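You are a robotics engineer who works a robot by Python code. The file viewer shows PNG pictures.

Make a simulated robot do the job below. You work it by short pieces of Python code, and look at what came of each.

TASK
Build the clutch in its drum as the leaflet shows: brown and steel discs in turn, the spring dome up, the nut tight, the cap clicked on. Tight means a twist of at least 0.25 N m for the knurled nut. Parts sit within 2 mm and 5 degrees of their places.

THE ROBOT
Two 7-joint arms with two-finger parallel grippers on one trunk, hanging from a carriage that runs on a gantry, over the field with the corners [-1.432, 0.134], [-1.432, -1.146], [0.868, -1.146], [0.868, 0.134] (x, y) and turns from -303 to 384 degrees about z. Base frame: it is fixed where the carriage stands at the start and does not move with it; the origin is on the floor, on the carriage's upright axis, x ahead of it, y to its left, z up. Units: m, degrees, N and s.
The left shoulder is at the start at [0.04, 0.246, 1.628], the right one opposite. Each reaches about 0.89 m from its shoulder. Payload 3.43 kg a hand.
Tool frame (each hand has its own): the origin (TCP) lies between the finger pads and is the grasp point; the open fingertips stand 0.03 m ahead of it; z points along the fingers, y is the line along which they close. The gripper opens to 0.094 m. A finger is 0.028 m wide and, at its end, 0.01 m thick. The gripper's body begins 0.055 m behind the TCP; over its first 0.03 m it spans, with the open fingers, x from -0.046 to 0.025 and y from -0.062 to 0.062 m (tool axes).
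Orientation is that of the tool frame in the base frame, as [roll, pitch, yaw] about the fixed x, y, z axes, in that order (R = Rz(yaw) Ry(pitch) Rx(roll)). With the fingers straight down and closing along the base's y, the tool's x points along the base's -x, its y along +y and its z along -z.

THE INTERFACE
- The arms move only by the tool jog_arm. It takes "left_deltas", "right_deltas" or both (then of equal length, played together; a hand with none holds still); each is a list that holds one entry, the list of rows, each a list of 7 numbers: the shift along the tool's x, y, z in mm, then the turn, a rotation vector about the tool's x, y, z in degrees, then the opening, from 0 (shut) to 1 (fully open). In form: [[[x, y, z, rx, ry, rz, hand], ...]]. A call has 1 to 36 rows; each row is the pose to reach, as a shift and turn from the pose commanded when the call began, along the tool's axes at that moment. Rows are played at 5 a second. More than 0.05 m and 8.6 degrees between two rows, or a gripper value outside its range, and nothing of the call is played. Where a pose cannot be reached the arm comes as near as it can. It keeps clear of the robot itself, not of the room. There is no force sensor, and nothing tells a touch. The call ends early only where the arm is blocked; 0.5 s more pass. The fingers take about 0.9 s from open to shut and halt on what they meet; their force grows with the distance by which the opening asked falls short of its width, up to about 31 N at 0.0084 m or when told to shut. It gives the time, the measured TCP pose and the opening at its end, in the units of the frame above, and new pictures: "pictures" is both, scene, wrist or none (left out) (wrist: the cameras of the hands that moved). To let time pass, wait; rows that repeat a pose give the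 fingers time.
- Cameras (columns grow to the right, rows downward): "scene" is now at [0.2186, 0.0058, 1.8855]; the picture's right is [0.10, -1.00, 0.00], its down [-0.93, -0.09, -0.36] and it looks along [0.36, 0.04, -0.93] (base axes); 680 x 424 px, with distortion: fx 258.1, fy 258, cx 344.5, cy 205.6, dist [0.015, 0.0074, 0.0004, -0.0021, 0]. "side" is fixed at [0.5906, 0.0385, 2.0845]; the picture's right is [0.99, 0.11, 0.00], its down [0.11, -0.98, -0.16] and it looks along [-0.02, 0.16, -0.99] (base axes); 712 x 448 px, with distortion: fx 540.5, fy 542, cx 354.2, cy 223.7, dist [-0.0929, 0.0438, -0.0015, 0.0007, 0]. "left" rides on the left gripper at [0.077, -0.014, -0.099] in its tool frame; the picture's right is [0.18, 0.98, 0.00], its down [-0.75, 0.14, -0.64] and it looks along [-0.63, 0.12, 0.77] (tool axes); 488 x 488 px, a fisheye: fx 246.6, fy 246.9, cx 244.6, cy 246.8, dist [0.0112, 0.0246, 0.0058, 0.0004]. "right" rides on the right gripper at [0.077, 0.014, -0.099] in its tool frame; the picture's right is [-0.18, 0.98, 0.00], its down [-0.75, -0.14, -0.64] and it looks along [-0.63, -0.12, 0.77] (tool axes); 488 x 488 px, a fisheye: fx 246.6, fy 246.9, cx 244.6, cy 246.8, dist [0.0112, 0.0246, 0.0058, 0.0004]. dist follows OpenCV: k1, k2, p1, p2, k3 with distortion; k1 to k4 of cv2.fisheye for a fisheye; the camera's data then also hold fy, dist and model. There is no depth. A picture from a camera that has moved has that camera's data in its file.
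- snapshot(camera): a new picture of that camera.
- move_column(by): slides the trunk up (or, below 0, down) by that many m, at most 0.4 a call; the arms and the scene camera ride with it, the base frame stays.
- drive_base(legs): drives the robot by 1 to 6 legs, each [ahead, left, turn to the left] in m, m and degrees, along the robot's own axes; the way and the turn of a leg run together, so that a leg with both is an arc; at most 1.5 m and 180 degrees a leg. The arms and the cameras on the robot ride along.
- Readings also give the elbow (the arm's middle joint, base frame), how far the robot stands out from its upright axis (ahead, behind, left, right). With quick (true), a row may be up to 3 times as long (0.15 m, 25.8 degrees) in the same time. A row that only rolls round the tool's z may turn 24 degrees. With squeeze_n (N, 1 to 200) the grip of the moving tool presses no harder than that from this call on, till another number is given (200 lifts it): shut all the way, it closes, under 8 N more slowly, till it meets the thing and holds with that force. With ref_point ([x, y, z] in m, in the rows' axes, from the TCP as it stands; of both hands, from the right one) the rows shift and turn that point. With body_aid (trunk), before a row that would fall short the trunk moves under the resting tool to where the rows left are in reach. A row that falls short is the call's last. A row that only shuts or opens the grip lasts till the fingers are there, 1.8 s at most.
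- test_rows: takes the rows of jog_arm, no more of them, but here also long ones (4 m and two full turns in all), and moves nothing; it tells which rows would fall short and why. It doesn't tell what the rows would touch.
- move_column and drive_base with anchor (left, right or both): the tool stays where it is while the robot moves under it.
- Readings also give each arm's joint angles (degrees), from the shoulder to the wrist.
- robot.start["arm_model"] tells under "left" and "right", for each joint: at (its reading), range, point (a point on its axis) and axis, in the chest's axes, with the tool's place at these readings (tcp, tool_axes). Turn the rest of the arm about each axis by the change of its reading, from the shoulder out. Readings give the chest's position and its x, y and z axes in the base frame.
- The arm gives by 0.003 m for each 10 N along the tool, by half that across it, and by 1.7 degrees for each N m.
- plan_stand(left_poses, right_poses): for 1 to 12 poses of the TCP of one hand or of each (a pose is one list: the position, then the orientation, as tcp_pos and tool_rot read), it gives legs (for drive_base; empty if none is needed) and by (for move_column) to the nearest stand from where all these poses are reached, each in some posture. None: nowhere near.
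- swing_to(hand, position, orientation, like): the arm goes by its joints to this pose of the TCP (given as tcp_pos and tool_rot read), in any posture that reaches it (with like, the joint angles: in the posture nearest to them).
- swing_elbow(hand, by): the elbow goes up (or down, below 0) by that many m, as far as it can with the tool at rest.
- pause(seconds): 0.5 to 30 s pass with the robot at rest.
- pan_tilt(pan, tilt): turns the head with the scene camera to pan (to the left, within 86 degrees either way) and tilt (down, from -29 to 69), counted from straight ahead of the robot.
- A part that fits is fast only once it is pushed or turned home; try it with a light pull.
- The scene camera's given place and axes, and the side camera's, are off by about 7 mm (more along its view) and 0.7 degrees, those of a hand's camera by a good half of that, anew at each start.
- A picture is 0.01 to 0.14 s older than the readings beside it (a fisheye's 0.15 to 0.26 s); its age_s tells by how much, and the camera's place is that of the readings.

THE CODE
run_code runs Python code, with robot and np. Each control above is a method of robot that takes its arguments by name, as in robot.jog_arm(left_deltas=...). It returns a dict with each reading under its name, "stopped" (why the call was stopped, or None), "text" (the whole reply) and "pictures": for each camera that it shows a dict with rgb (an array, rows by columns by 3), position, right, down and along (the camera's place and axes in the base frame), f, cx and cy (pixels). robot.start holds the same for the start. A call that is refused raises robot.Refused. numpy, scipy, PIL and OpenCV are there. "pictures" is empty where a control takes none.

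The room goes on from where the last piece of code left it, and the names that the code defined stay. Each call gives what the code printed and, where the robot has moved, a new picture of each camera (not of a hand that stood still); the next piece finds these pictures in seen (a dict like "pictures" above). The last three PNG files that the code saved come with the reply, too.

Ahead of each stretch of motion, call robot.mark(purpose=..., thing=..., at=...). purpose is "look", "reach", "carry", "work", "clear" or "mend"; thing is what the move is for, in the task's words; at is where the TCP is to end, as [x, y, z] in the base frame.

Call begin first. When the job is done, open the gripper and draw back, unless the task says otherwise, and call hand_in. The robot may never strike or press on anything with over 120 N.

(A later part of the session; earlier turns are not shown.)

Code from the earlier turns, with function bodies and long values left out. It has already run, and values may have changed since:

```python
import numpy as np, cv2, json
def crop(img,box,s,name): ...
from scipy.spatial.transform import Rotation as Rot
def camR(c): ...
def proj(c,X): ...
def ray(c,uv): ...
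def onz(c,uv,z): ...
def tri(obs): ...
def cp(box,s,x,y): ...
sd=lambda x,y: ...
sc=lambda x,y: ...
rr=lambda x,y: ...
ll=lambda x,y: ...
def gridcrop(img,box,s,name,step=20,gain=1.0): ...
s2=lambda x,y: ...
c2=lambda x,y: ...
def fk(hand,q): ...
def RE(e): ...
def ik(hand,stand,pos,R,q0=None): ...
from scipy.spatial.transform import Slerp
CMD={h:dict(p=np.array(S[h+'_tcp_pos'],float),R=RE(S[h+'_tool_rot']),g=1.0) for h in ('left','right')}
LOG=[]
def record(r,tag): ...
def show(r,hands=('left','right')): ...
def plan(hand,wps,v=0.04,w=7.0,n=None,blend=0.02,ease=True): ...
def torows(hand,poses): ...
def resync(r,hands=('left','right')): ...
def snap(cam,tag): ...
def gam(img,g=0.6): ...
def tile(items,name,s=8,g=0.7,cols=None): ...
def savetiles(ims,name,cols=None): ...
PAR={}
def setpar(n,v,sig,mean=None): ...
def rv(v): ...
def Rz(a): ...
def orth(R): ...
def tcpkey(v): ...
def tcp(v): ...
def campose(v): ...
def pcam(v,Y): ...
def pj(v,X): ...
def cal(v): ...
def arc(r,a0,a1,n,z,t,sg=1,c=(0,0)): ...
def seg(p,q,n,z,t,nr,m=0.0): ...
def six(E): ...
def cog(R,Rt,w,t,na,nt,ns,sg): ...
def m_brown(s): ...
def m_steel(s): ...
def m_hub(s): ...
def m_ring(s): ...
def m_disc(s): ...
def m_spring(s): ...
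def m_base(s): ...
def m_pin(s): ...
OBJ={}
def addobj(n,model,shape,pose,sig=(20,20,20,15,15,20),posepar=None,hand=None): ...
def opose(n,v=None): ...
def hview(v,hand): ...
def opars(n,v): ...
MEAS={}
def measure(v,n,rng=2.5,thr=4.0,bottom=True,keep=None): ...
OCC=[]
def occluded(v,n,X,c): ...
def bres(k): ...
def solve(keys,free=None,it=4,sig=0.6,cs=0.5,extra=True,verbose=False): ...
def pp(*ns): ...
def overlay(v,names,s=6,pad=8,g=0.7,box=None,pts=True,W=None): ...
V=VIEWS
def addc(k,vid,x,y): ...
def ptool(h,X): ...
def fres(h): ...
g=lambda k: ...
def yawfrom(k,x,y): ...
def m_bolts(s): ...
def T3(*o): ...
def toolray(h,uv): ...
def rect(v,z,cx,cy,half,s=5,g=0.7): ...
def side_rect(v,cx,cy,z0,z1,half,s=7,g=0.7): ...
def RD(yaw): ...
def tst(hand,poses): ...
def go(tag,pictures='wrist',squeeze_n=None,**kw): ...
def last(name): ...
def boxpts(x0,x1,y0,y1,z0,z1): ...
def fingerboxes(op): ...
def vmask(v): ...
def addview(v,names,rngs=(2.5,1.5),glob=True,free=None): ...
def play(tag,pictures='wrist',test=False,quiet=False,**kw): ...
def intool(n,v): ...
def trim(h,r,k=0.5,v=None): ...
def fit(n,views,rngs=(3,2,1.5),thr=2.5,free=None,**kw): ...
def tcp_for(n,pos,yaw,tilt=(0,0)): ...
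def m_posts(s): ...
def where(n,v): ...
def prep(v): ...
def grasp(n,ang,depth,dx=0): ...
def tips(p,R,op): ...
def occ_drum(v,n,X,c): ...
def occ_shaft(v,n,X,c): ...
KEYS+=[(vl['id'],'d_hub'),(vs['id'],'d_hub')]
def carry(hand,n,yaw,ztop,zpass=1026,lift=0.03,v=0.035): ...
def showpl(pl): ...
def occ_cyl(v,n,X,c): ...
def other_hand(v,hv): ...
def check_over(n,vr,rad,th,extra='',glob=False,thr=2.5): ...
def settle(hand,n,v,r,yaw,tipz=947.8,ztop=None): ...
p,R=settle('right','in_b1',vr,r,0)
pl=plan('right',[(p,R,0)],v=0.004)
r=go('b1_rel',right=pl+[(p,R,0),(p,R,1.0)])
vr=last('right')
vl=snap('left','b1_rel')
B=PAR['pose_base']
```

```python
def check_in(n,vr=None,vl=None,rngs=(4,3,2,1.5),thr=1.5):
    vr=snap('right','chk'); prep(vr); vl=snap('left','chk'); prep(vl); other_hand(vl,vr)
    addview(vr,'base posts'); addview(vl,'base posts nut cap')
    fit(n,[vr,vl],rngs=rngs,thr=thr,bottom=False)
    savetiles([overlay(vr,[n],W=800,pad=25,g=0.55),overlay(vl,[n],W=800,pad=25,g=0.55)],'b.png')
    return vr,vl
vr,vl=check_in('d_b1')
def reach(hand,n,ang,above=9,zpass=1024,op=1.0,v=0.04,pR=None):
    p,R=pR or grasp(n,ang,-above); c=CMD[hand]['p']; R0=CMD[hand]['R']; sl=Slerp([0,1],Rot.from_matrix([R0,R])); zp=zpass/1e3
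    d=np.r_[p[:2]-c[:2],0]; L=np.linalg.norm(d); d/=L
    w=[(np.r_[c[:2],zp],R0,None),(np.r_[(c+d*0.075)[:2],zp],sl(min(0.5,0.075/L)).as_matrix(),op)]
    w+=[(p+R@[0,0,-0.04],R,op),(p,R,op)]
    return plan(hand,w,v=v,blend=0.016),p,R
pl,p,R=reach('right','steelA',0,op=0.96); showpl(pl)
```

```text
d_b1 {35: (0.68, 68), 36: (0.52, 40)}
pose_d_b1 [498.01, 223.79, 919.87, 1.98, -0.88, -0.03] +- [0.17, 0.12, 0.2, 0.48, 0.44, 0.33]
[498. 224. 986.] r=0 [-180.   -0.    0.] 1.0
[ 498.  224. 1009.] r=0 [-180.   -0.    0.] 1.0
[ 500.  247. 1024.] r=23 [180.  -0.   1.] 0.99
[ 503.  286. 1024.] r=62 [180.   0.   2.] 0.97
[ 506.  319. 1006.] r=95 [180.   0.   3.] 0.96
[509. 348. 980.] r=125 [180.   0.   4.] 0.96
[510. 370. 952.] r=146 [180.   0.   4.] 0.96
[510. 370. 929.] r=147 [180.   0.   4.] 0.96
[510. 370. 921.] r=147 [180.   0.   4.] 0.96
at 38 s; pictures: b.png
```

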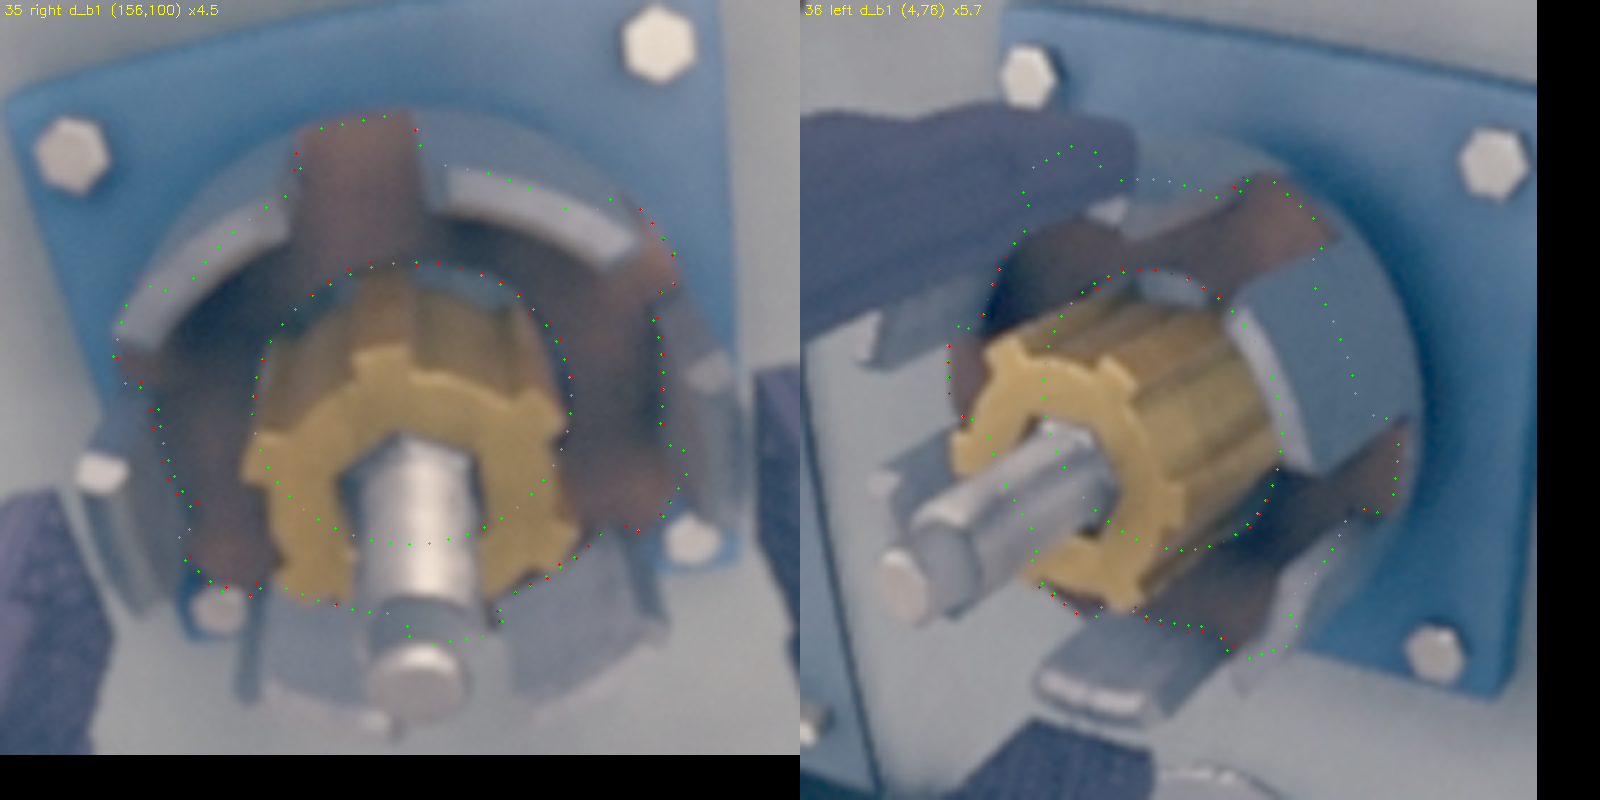

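```python
robot.mark(purpose='reach',thing='first steel disc',at=list(p))
r=go('preSA',right=pl)
vr=last('right')
def refine(n,vr,others='',rngs=(3.5,2.5,1.5),thr=2.0,glob=True):
    ks=[(vr['id'],m) for m in [n]+others.split()]
    for rng in rngs:
        for i,m in ks: measure(vr,m,rng,thr=thr)
        res=solve(ks,free=[tcpkey(vr)],it=2,cs=0.6,extra=False)
    KEYS.extend(k for k in ks if k not in KEYS)
    if glob:
        for i,m in ks: measure(vr,m,1.5,thr=thr)
        res=solve(KEYS,it=2,cs=0.4)
    print({k[1]:(round(res[k],2),len(MEAS[k]['idx'])) for k in ks if k in res})
    pp('pose_'+n,OBJ[n]['shape'],tcpkey(vr),'mount_'+vr['name']); print('in tool',np.round(intool(n,vr),2).tolist())
    savetiles([overlay(vr,[n],W=900,pad=25,g=0.6)],'a.png')
savetiles([overlay(vr,['steelA','black'],W=900,pad=25,pts=False)],'b.png')
```

```text
t 40.5 stopped None
right [0.5119 0.3705 0.9211] [-179.8, 0.3, 4.4] open 0.0901 meas-cmd mm [ 1.5  0.6 -0. ] deg [ 0.35  0.24 -0.1 ] q [28.3, -2.7, -38.8, 45.8, -38.7, -64.7, -21.4]
chest [0.5004, -0.0984, 1.5523]
at 40 s; pictures: scene, right, side, b.png
```

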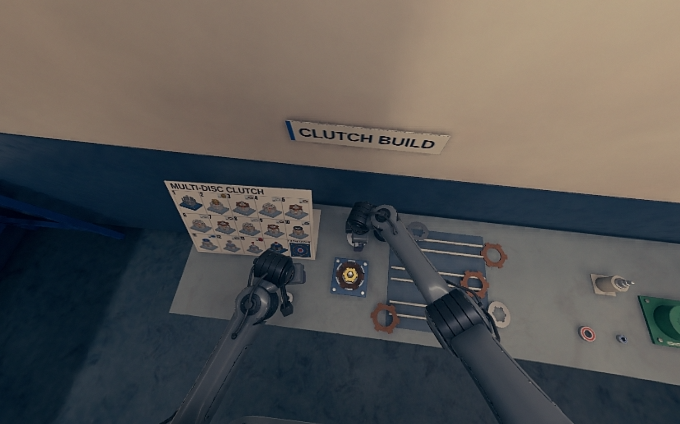

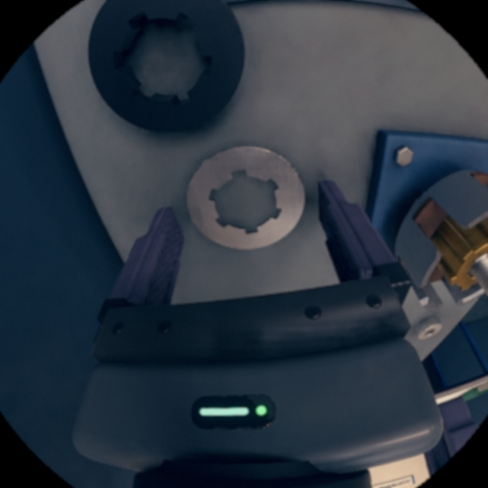

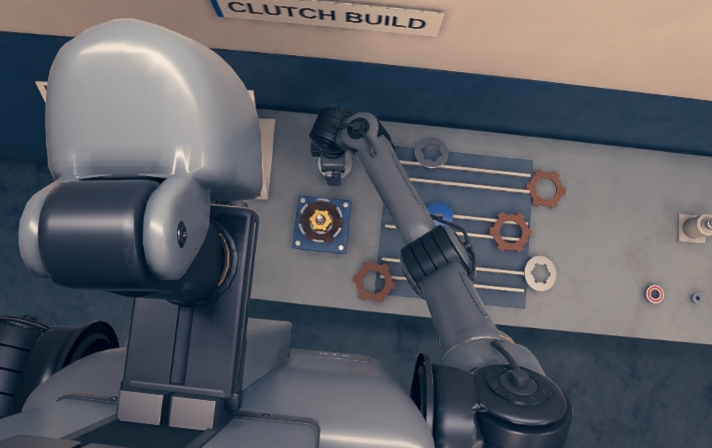

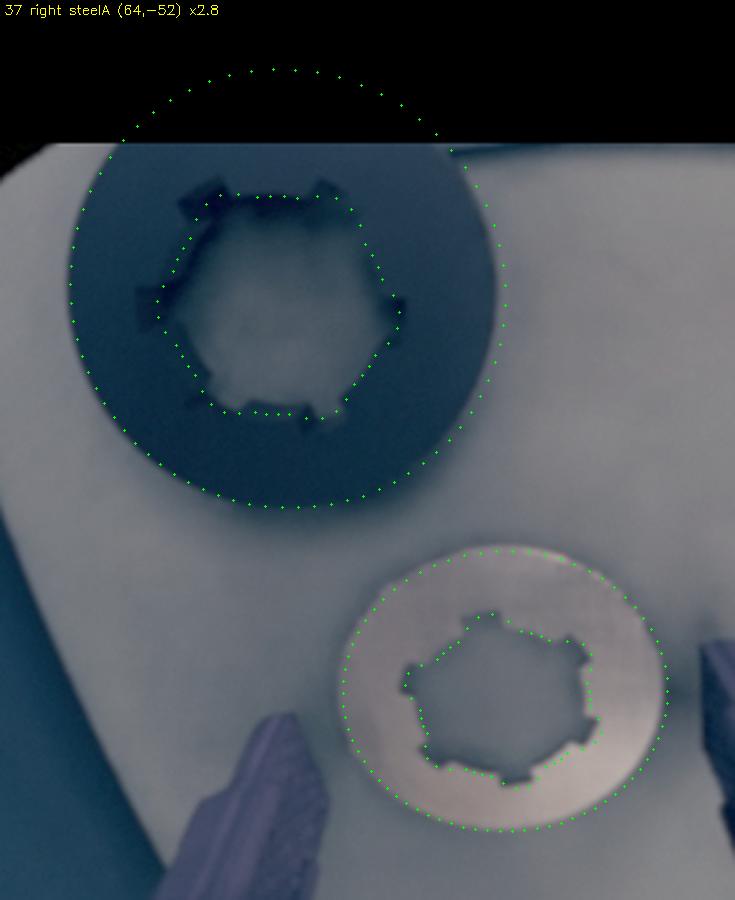

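```python
setpar('s_black',[20.46,39.2,24.4,4.6,8],[.1,.3,.1,.1,1])
for k in KEYS:
    if k[1]=='black': measure(V[k[0]],'black',1.5,thr=2.5)
refine('steelA',vr,'black base')
pp('pose_black','s_black')
savetiles([overlay(vr,['steelA'],W=800,pad=15,g=0.6),overlay(vr,['black'],W=800,pad=15,g=0.5)],'a.png')
```

```text
{'steelA': (0.23, 83), 'black': (0.43, 78), 'base': (0.33, 9)}
pose_steelA [510.34, 370.12, 881.77, 0.02, 0.07, 4.5] +- [0.28, 0.28, 0.51, 0.27, 0.28, 0.32]
s_steel [20.5, 39.17, 24.52, 4.59, 2.45] +- [0.08, 0.07, 0.11, 0.11, 0.2]
tcp_right_18 [-0.19, -0.89, 0.59, -0.05, 0.02, -0.07] +- [0.3, 0.29, 0.31, 0.1, 0.1, 0.07]
mount_right [4.29, -0.98, -1.31, -0.18, -0.6, -0.01] +- [0.29, 0.25, 0.47, 0.05, 0.05, 0.08]
in tool [-0.79, 0.31, -40.32, -0.13, -0.25, 0.18]
pose_black [604.88, 400.29, 896.01, -4.14, -10.07, 13.94] +- [0.32, 0.34, 0.51, 0.21, 0.22, 0.43]
s_black [20.37, 39.37, 24.36, 4.58, 9.09] +- [0.07, 0.08, 0.09, 0.08, 0.25]
at 40 s; pictures: a.png
```

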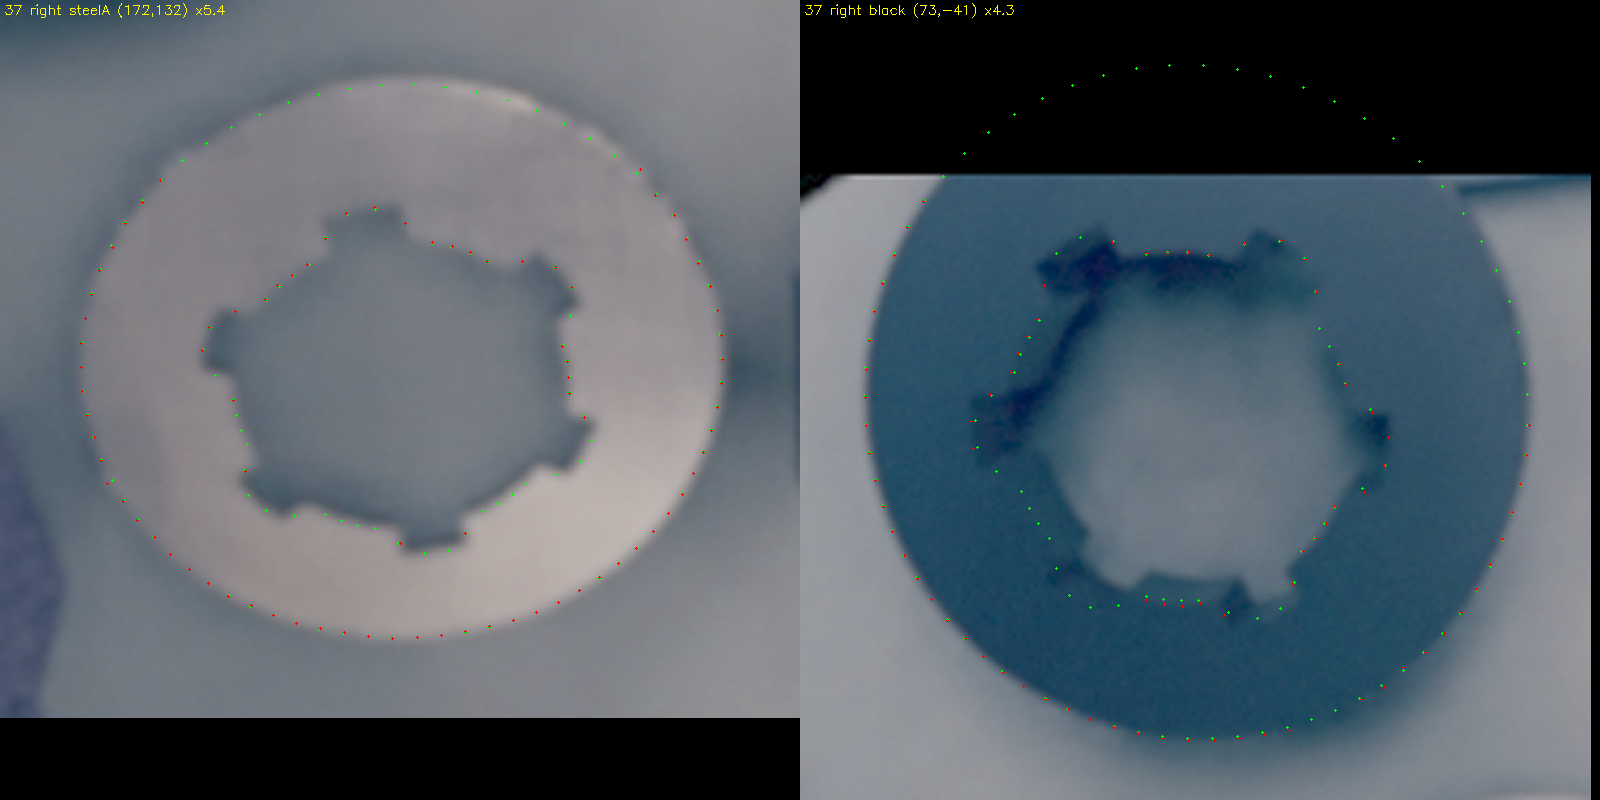

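```python
trim('right',r,1.0,vr)
setpar('pose_steelA',PAR['pose_steelA']*[1,1,1,0,0,1],(20,20,20,1e-6,1e-6,20))
p,R=grasp('steelA',0,2.6)
robot.mark(purpose='reach',thing='first steel disc',at=list(p))
pr=plan('right',[(p+R@[0,0,-0.006],R,0.93),(p,R,0.9)],v=0.006,blend=0.003)
pr+=[(p,R,0.0)]
r=go('gripSA',right=pr,squeeze_n=12)
vr=last('right')
print(addview(vr,'black base'))
addobj('in_s1',m_steel,'s_steel',[0,0,-27.4,0,0,0],sig=(3,3,3,4,4,5),hand='right')
fit('in_s1',[vr]); pp(tcpkey(vr)); print(tcp(vr)[0]); savetiles([overlay(vr,['in_s1'],W=900,pad=30)],'a.png')
```

```text
t 42.6 stopped None
right [0.5097 0.3699 0.9089] [-180.0, 0.0, 4.5] open 0.0786 meas-cmd mm [-0.6 -0.2 -0.3] deg [ 0.  0. -0.] q [29.6, -3.9, -40.5, 41.2, -36.0, -62.1, -23.1]
chest [0.5005, -0.0984, 1.5523]
{'black': (0.44, 62), 'base': (0.49, 10)}
in_s1 {38: (0.24, 67)}
pose_in_s1 [0.5, -0.15, -27.92, 0.02, 0.33, 0.32] +- [0.22, 0.09, 0.41, 0.37, 0.43, 0.4]
tcp_right_19 [0.11, 0.1, 0.15, 0.02, -0.02, -0.14] +- [0.08, 0.13, 0.19, 0.09, 0.11, 0.07]
[509.88570343 370.39980603 909.36953754]
at 43 s; pictures: scene, right, side, a.png
```

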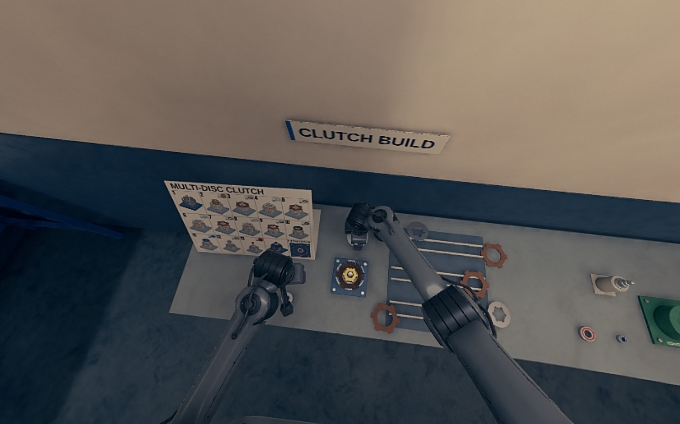

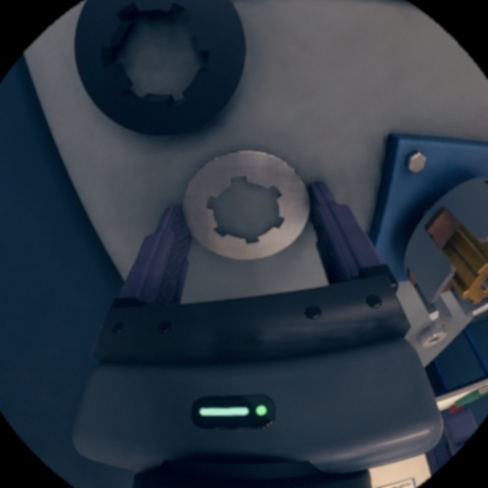

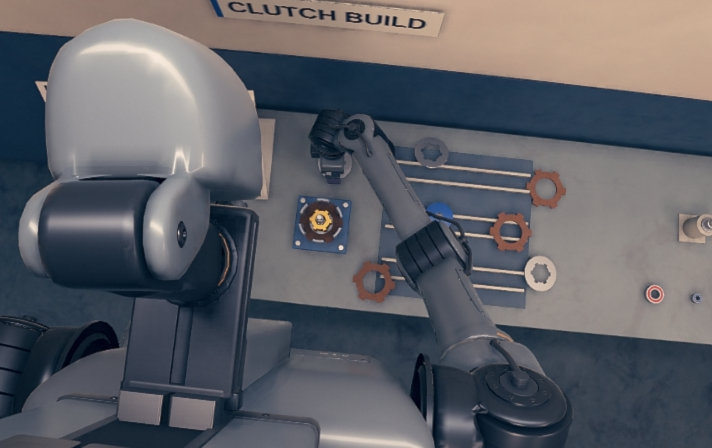

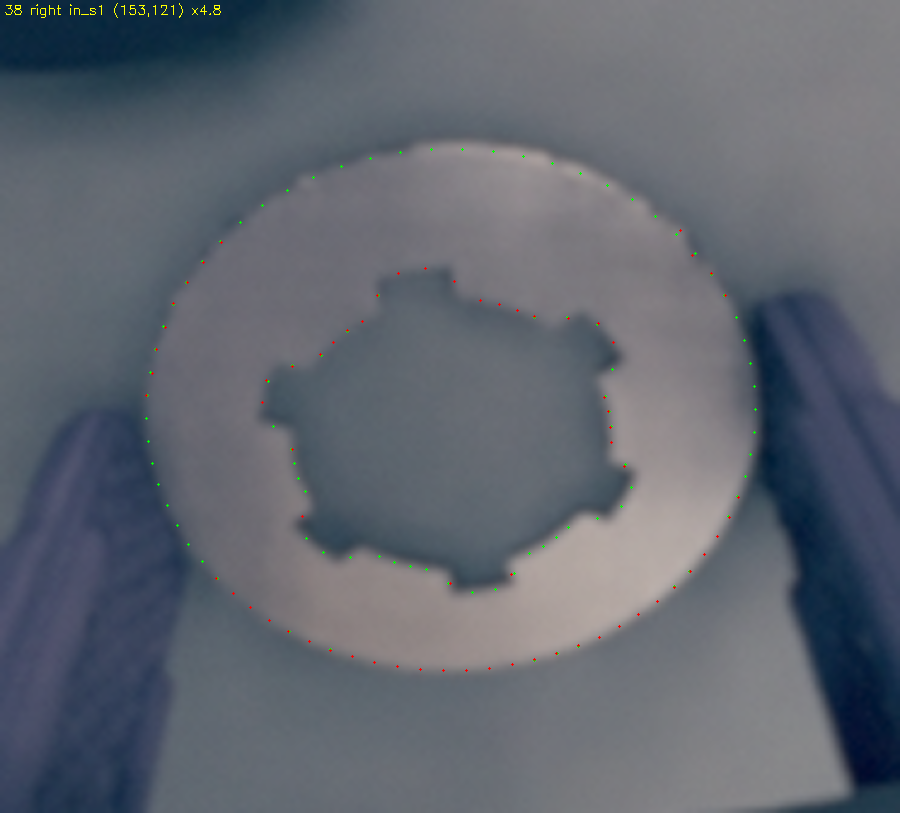

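```python
pl,p,R=carry('right','in_s1',-0.3,955,v=0.03); showpl(pl)
robot.mark(purpose='carry',thing='first steel disc',at=list(p))
r=go('s1_over',right=pl)
vr=last('right')
fit('in_s1',[vr],rngs=(3,2))
vl=check_over('in_s1',vr,41,3,extra='black brownB')
```

```text
[510. 370. 915.] r=147 [180.   0.   5.] 0.0
[510. 368. 932.] r=145 [180.  -0.   4.] 0.0
[510. 364. 960.] r=141 [180.  -0.   3.] 0.0
[509. 360. 989.] r=136 [180.  -0.   2.] 0.0
[ 508.  342. 1007.] r=119 [180.  -0.   1.] 0.0
[ 505.  315. 1018.] r=92 [180.  -0.   1.] 0.0
[ 503.  288. 1027.] r=64 [180.  -0.  -0.] 0.0
[ 500.  259. 1028.] r=35 [180.  -0.  -0.] 0.0
[ 498.  231. 1027.] r=7 [180.  -0.  -0.] 0.0
[ 497.  224. 1006.] r=1 [180.  -0.  -1.] 0.0
[497. 224. 989.] r=1 [180.  -0.  -1.] 0.0
[497. 224. 983.] r=1 [180.  -0.  -1.] 0.0
t 45.4 stopped None
right [0.4971 0.2249 0.9833] [179.9, -0.4, -0.2] open 0.0786 meas-cmd mm [0.  0.7 0.4] deg [-0.08 -0.06  0.34] q [3.5, 0.4, -33.6, 85.8, -55.8, -87.8, 0.5]
chest [0.5005, -0.0984, 1.5523]
in_s1 {39: (0.45, 63)}
pose_in_s1 [0.46, -0.15, -27.79, 0.18, -0.21, 0.11] +- [0.27, 0.12, 0.5, 0.57, 0.54, 0.52]
{'base': (0.38, 24), 'posts': (0.5, 43), 'pin': (0.66, 11), 'black': (0.42, 77), 'brownB': (0.29, 34)}
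{'base': (0.2, 31), 'posts': (0.33, 33), 'nut': (0.17, 47), 'cap': (0.12, 33)}
{(39, 'base'): (0.39, 24), (39, 'posts'): (0.53, 43), (39, 'pin'): (0.65, 11), (39, 'black'): (0.43, 77), (39, 'brownB'): (0.29, 34), (40, 'base'): (0.22, 31), (40, 'posts'): (0.35, 33), (40, 'nut'): (0.17, 47), (40, 'cap'): (0.13, 33), (39, 'in_s1'): (0.44, 62), (40, 'in_s1'): (0.32, 38)}
pose_in_s1 [0.49, -0.07, -27.69, -0.11, -0.4, 0.14] +- [0.14, 0.1, 0.26, 0.44, 0.41, 0.41]
tcp_right_20 [0.01, -0.64, -0.55, -0.05, 0.01, -0.09] +- [0.12, 0.11, 0.19, 0.05, 0.08, 0.04]
tcp_left_20 [0.04, -0.75, -0.68, -0.03, -0.04, -0.02] +- [0.22, 0.24, 0.14, 0.1, 0.07, 0.04]
in_s1 rel. drum axis [-0.1   0.23] z 955.2 lean [-0.79  0.27] yaw -0.23
at 45 s; pictures: scene, right, side, a.png
```

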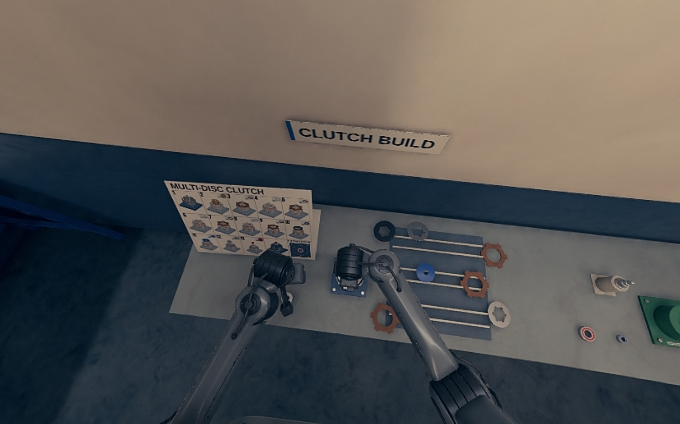

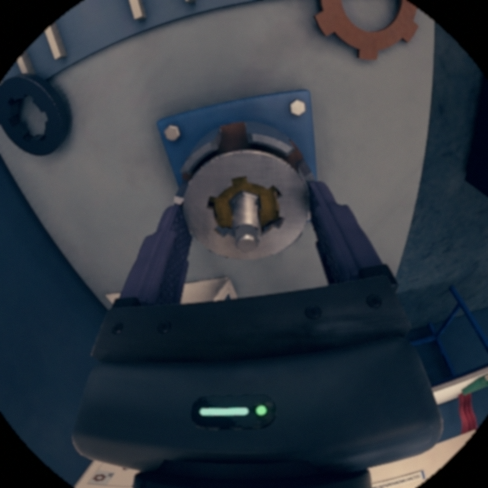

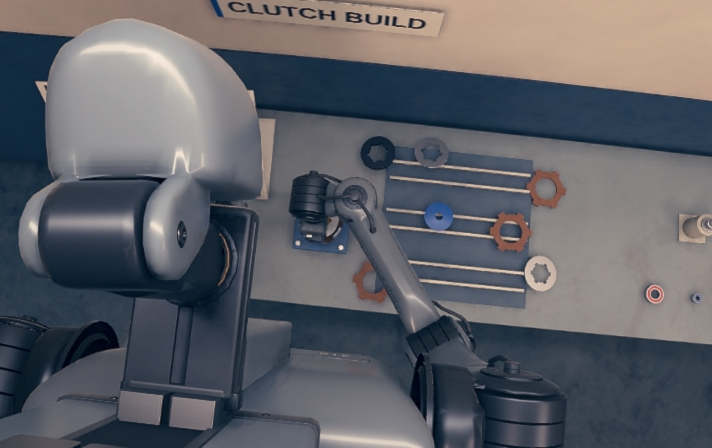

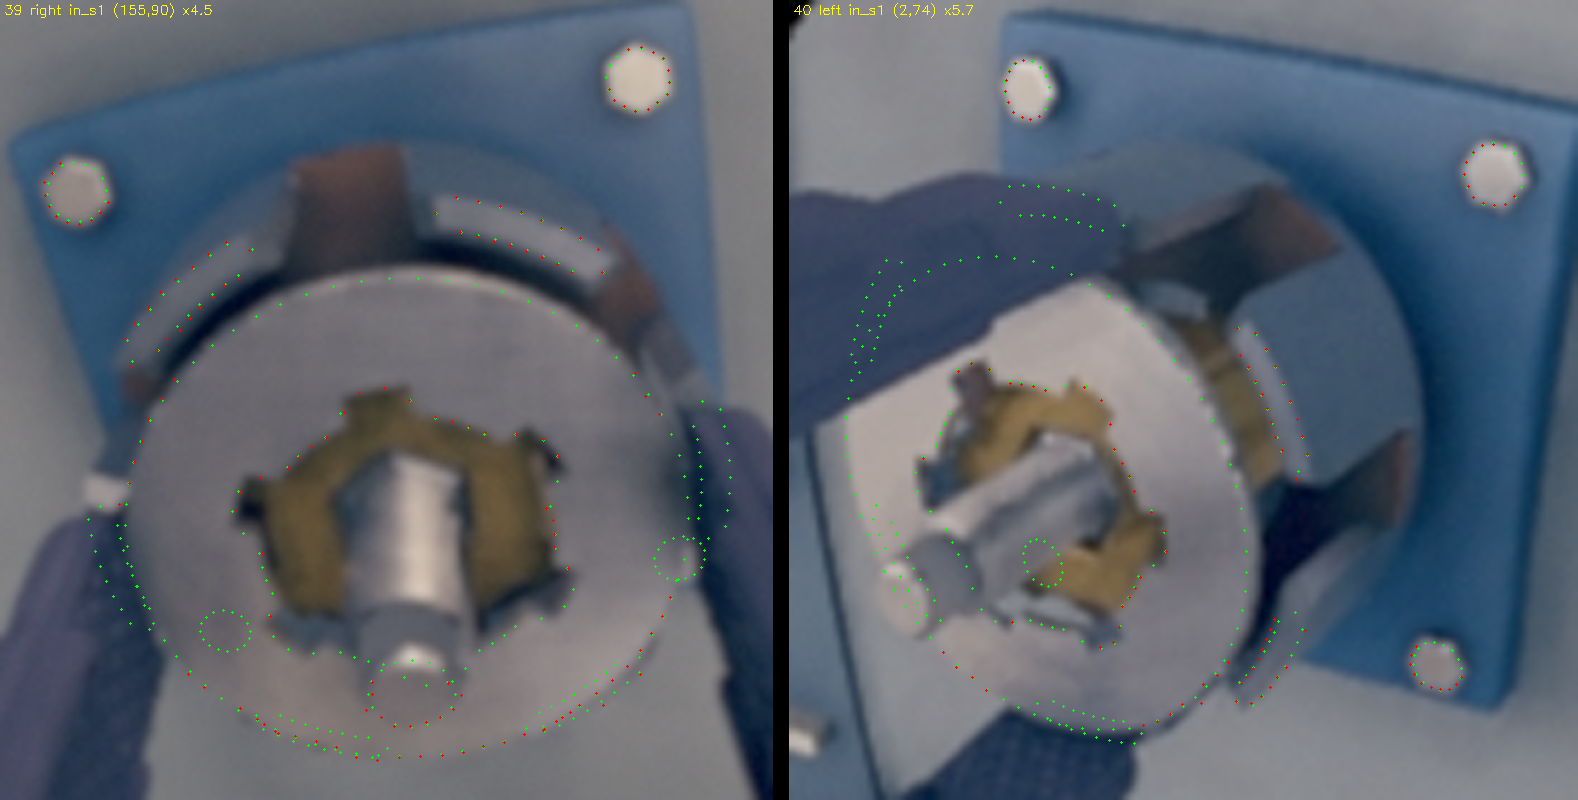

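```python
KEYS[:]=[k for k in KEYS if not(k[1]=='pin' and k[0]>=30)]
p,R=settle('right','in_s1',vr,r,-0.3,tipz=947.3)
robot.mark(purpose='carry',thing='first steel disc',at=list(p))
pl=plan('right',[(p,R,0)],v=0.004)
r=go('s1_rel',right=pl+[(p,R,0),(p,R,0.96)])
B=PAR['pose_base']
addobj('d_s1',m_steel,'s_steel',[B[0],B[1],921.5,0,0,0],sig=(.7,.7,5,3,3,2))
vr,vl=check_in('d_s1',rngs=(3,2,1.5))
```

```text
shift [ 0.49 -0.36 -5.4 ] turn [ 0.27  0.79 -0.07]
t 47.1 stopped None
right [0.4959 0.2257 0.9782] [-180.0, 0.3, -0.5] open 0.0907 meas-cmd mm [-1.5  1.7  0.7] deg [-0.11 -0.1  -0.14] q [4.0, 1.3, -34.3, 85.1, -55.1, -85.7, 0.6]
chest [0.5005, -0.0983, 1.5523]
d_s1 {42: (0.48, 57), 43: (0.39, 35)}
pose_d_s1 [497.7, 224.26, 921.67, 0.2, 0.34, -0.33] +- [0.12, 0.11, 0.17, 0.43, 0.4, 0.59]
at 47 s; pictures: scene, right, side, b.png
```

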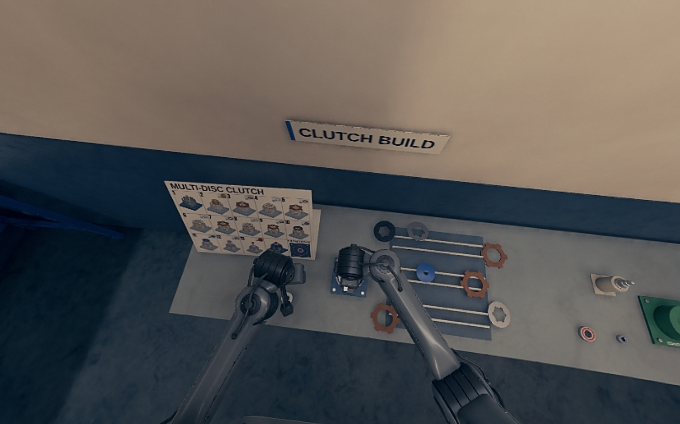

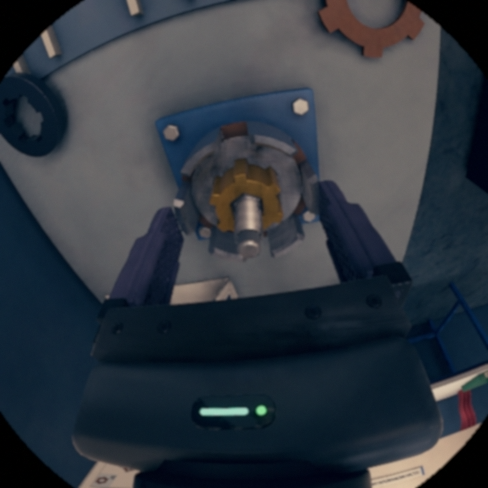

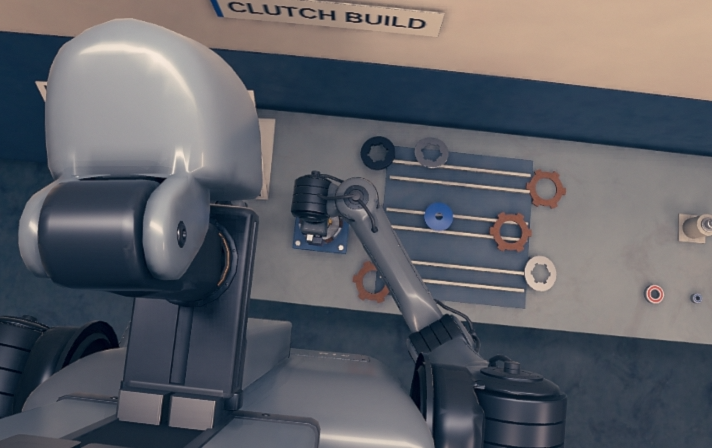

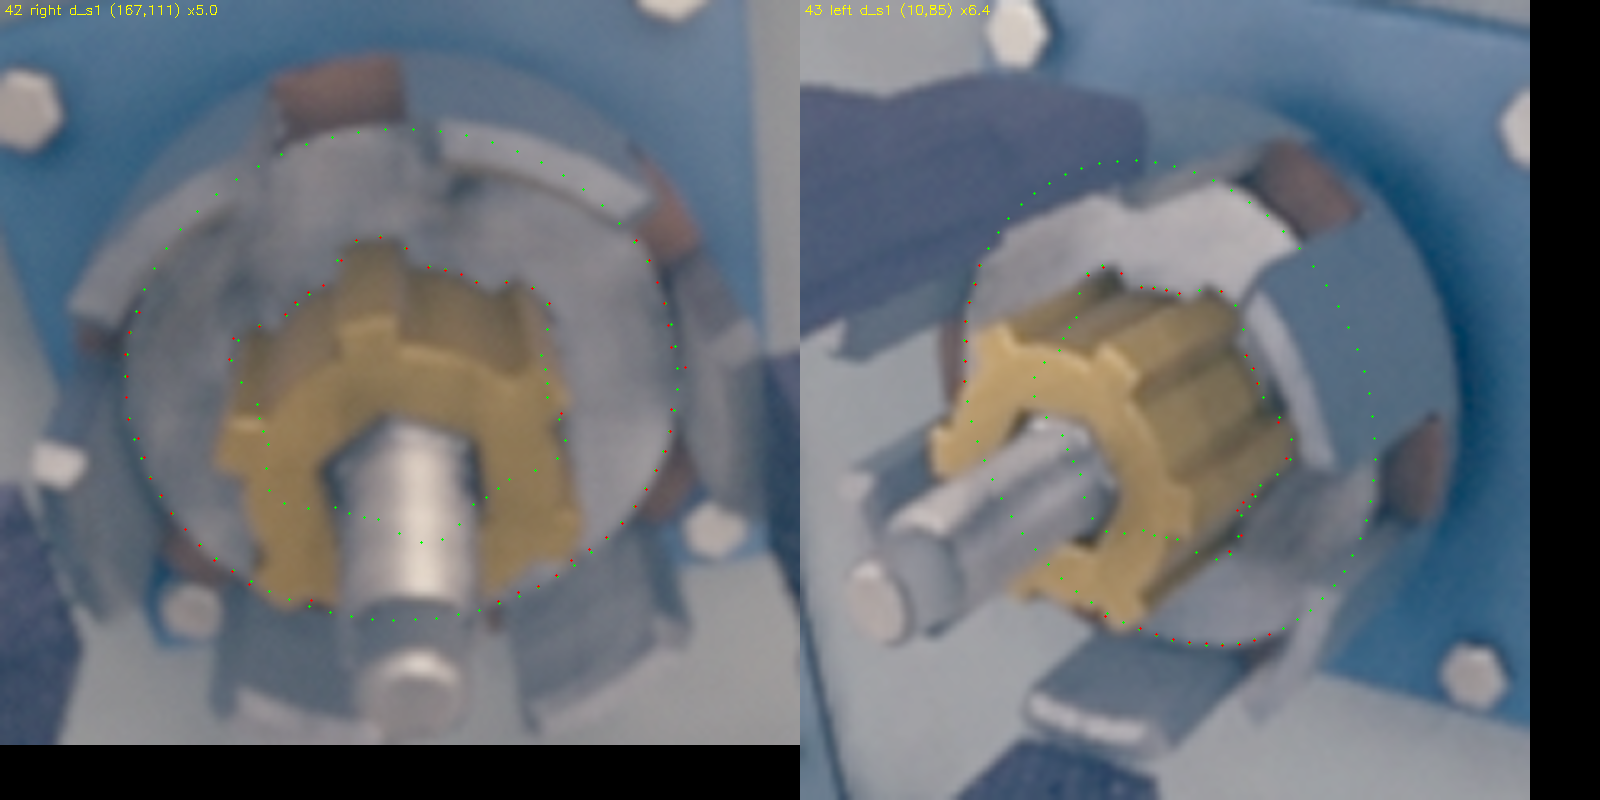

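```python
trim('right',r,0.6,vr)
pg,Rg=grasp('brownB',0,3.5); print(tips(pg,Rg,94))
pl,p,R=reach('right','brownB',0,op=1.0); showpl(pl)
robot.mark(purpose='reach',thing='second brown disc',at=list(p))
r=go('preBB',right=pl)
vr=last('right'); refine('brownB',vr,'spring base')
```

```text
[[636.6  61.4 885.4]
 [609.2  63.4 880.4]
 [636.1  51.9 884.4]
 [608.6  54.  879.4]
 [641.9 154.7 895.2]
 [614.4 156.8 890.2]
 [642.4 164.1 896.2]
 [615.  166.2 891.2]]
[497. 225. 986.] r=1 [-180.    0.   -0.] 0.96
[ 497.  225. 1013.] r=1 [-180.    0.   -0.] 0.96
[ 517.  205. 1024.] r=27 [-179.   -1.   -1.] 0.98
[ 545.  177. 1024.] r=67 [-178.   -4.   -2.] 1.0
[ 569.  150. 1007.] r=102 [-176.   -6.   -3.] 1.0
[591. 124. 986.] r=137 [-175.   -8.   -4.] 1.0
[611. 103. 963.] r=166 [-174.  -10.   -4.] 1.0
[616. 104. 938.] r=168 [-174.  -10.   -4.] 1.0
[618. 105. 929.] r=169 [-174.  -10.   -4.] 1.0
t 49.5 stopped None
right [0.6171 0.1051 0.9279] [-173.9, -10.2, -4.4] open 0.0935 meas-cmd mm [-0.6 -0.  -1.5] deg [ 0.01  0.07 -0.08] q [7.3, 28.6, -66.6, 98.6, -51.3, -78.7, 32.2]
chest [0.5005, -0.0984, 1.5519]
{'brownB': (0.19, 89), 'spring': (0.42, 26)}
pose_brownB [624.74, 108.77, 891.37, 5.34, -10.64, -3.79] +- [0.24, 0.24, 0.46, 0.11, 0.11, 0.1]
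s_brown [25.24, 40.27, 47.36, 8.52, 3.75] +- [0.04, 0.05, 0.06, 0.05, 0.19]
tcp_right_22 [0.19, -0.07, -0.35, 0.02, -0.04, -0.07] +- [0.31, 0.29, 0.31, 0.1, 0.1, 0.07]
mount_right [4.27, -0.91, -1.25, -0.2, -0.59, 0.03] +- [0.27, 0.23, 0.45, 0.04, 0.05, 0.07]
in tool [0.52, 0.37, -37.41, -0.01, 0.02, 0.14]
at 50 s; pictures: scene, right, side, a.png
```

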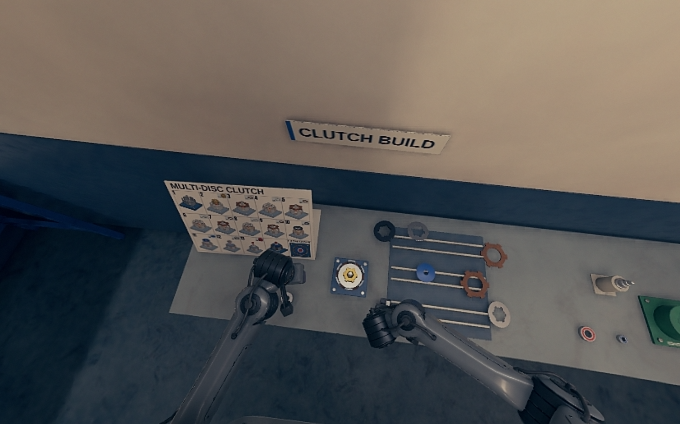

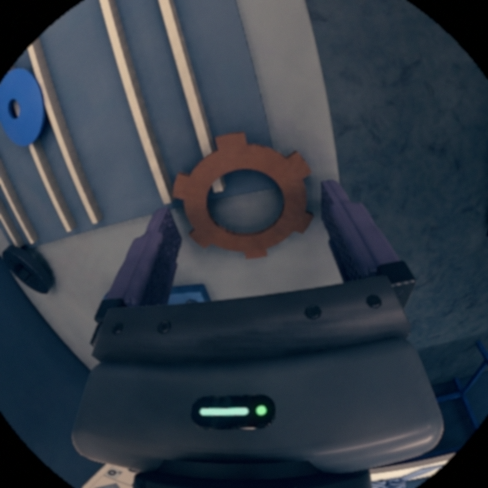

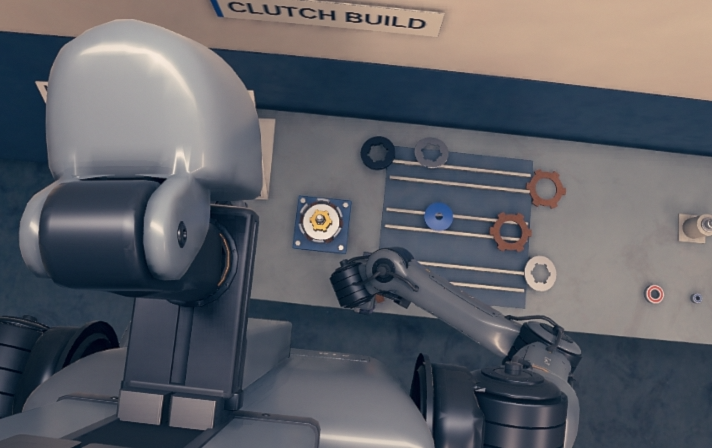

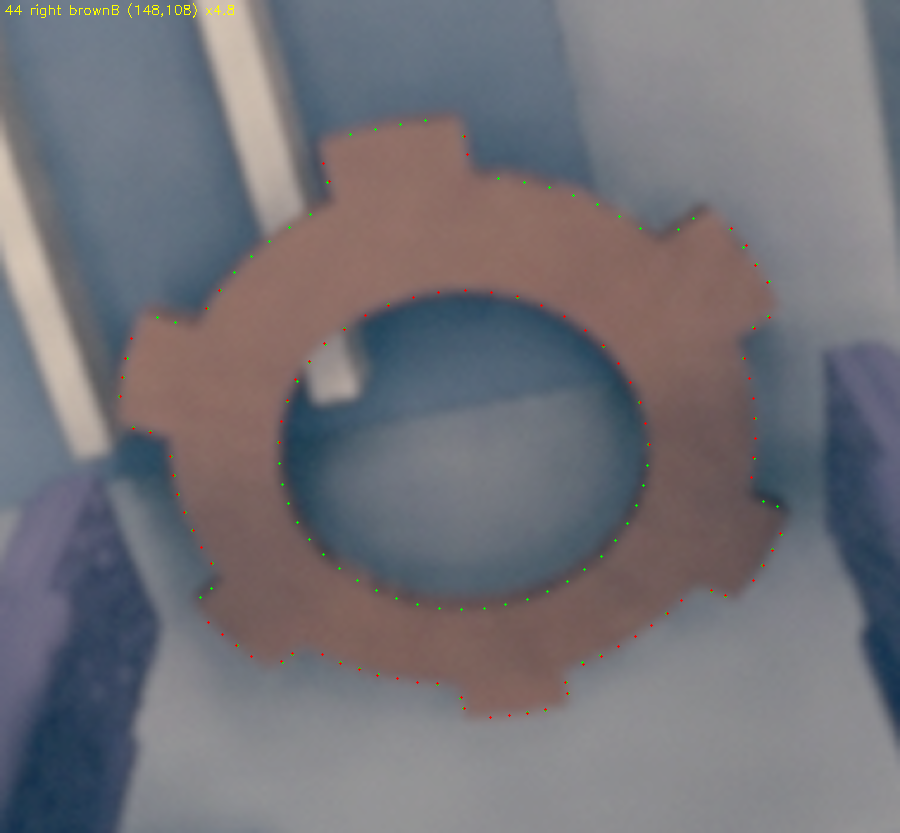

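```python
def pick(n,name,thing,ang,depth,model,shape,op=0.97,others='',sq=12,pR=None,init=None):
    global r,vr
    trim('right',r,1.0,vr)
    p,R=pR or grasp(n,ang,depth)
    robot.mark(purpose='reach',thing=thing,at=list(p))
    pr=plan('right',[(p+R@[0,0,-0.006],R,min(1,op+0.02)),(p,R,op)],v=0.007,blend=0.003)+[(p,R,0.0)]
    r=go('grip_'+n,right=pr,squeeze_n=sq)
    vr=last('right')
    if others: print(addview(vr,others))
    q=intool(n,vr) if init is None else np.array(init,float); q[1]=0
    addobj(name,model,shape,q,sig=(3,3,3,4,4,5),hand='right')
    fit(name,[vr]); savetiles([overlay(vr,[name],W=900,pad=30)],'a.png')
pick('brownB','in_b2','second brown disc',0,3.4,m_brown,'s_brown',op=0.97)
```

```text
t 55.7 stopped None
right [0.6195 0.1057 0.919 ] [-173.9, -10.2, -4.3] open 0.0806 meas-cmd mm [-0.3 -0.6  1.6] deg [0.01 0.04 0.03] q [9.5, 29.1, -70.0, 96.8, -48.4, -76.3, 31.7]
chest [0.5005, -0.0984, 1.5519]
in_b2 {45: (0.21, 68)}
pose_in_b2 [-0.16, -0.24, -26.85, -0.07, 0.13, -0.03] +- [0.19, 0.09, 0.37, 0.35, 0.36, 0.18]
at 56 s; pictures: scene, right, side, a.png
```

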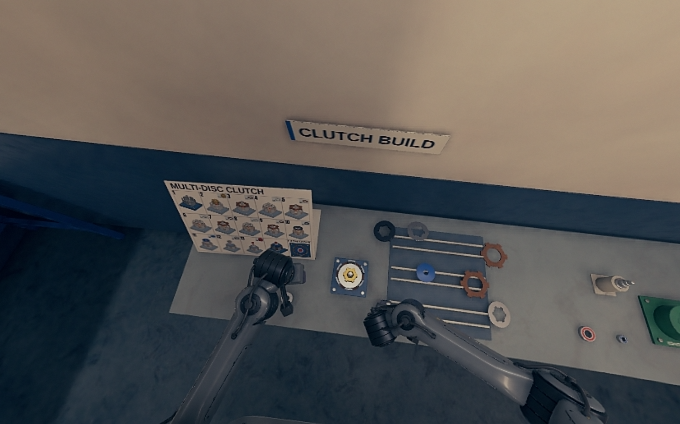

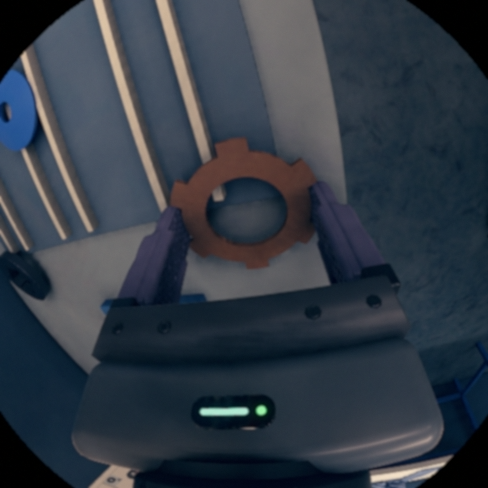

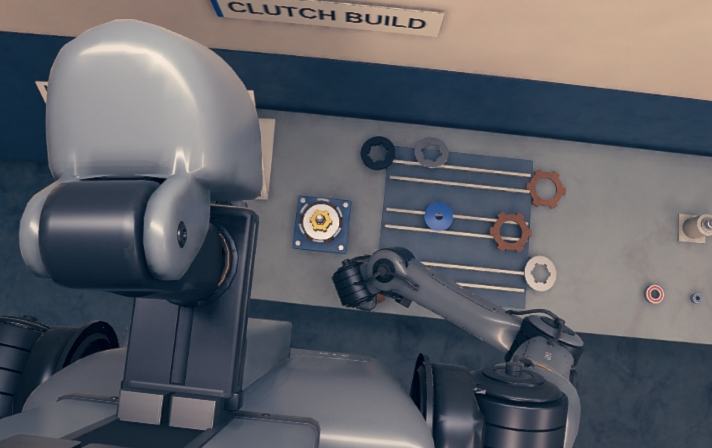

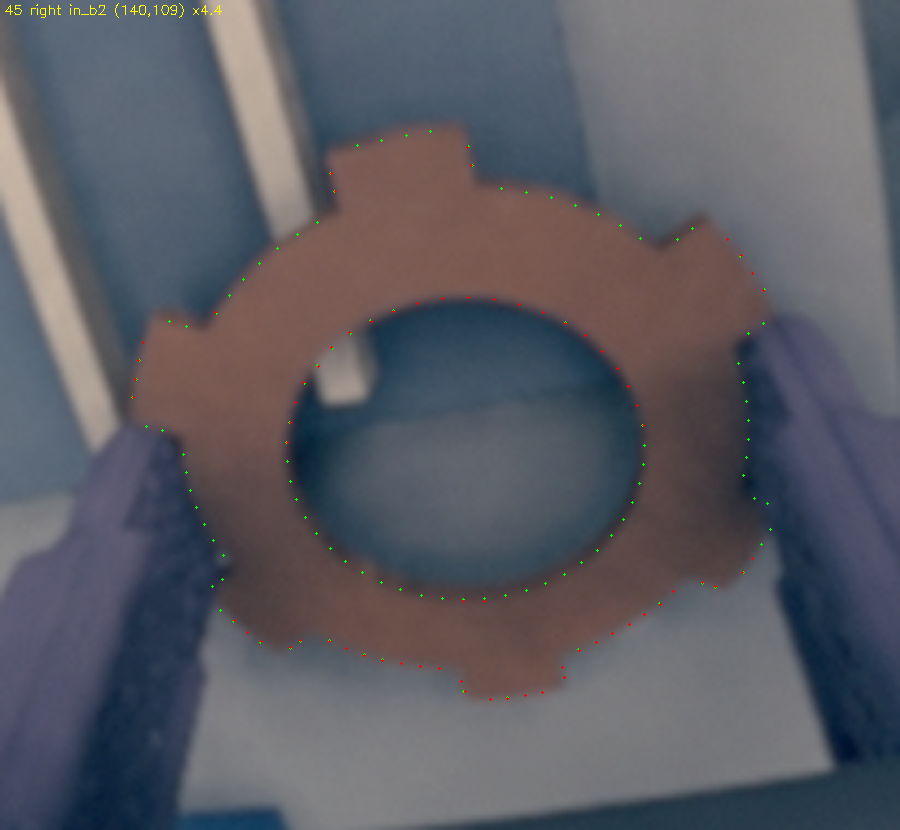

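```python
pl,p,R=carry('right','in_b2',0,956.5)
robot.mark(purpose='carry',thing='second brown disc',at=list(p))
r=go('b2_over',right=pl)
vr=last('right')
fit('in_b2',[vr],rngs=(3,2))
vl=check_over('in_b2',vr,48,4,extra='black')
```

```text
t 58.3 stopped None
right [0.4973 0.2231 0.9851] [-179.7, -0.3, 0.1] open 0.0805 meas-cmd mm [-0.5 -1.2  1.7] deg [ 0.23 -0.17  0.02] q [3.7, 0.7, -33.3, 86.0, -58.6, -87.3, 2.5]
chest [0.5004, -0.0984, 1.5523]
in_b2 {46: (0.33, 67)}
pose_in_b2 [-0.34, -0.14, -27.43, -0.14, 0.47, -0.04] +- [0.19, 0.1, 0.38, 0.33, 0.43, 0.18]
{'base': (0.33, 23), 'posts': (0.32, 34), 'pin': (0.64, 11), 'black': (0.46, 80)}
{'base': (0.21, 31), 'posts': (0.33, 31), 'nut': (0.16, 47), 'cap': (0.14, 33)}
{(46, 'base'): (0.36, 23), (46, 'posts'): (0.35, 34), (46, 'pin'): (0.61, 11), (46, 'black'): (0.45, 80), (47, 'base'): (0.22, 31), (47, 'posts'): (0.32, 31), (47, 'nut'): (0.16, 47), (47, 'cap'): (0.14, 33), (46, 'in_b2'): (0.37, 67), (47, 'in_b2'): (0.76, 33)}
pose_in_b2 [0.03, -0.17, -26.66, -0.2, -0.11, -0.15] +- [0.17, 0.09, 0.34, 0.31, 0.41, 0.18]
tcp_right_24 [1.17, 0.3, 0.03, -0.1, 0.07, 0.04] +- [0.13, 0.11, 0.23, 0.06, 0.09, 0.05]
tcp_left_24 [0.23, -0.49, -0.61, -0.03, -0.03, -0.01] +- [0.22, 0.24, 0.14, 0.1, 0.07, 0.04]
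in_b2 rel. drum axis [ 1.06 -0.49] z 958.7 lean [-0.34  0.  ] yaw -0.06
at 58 s; pictures: scene, right, side, a.png
```

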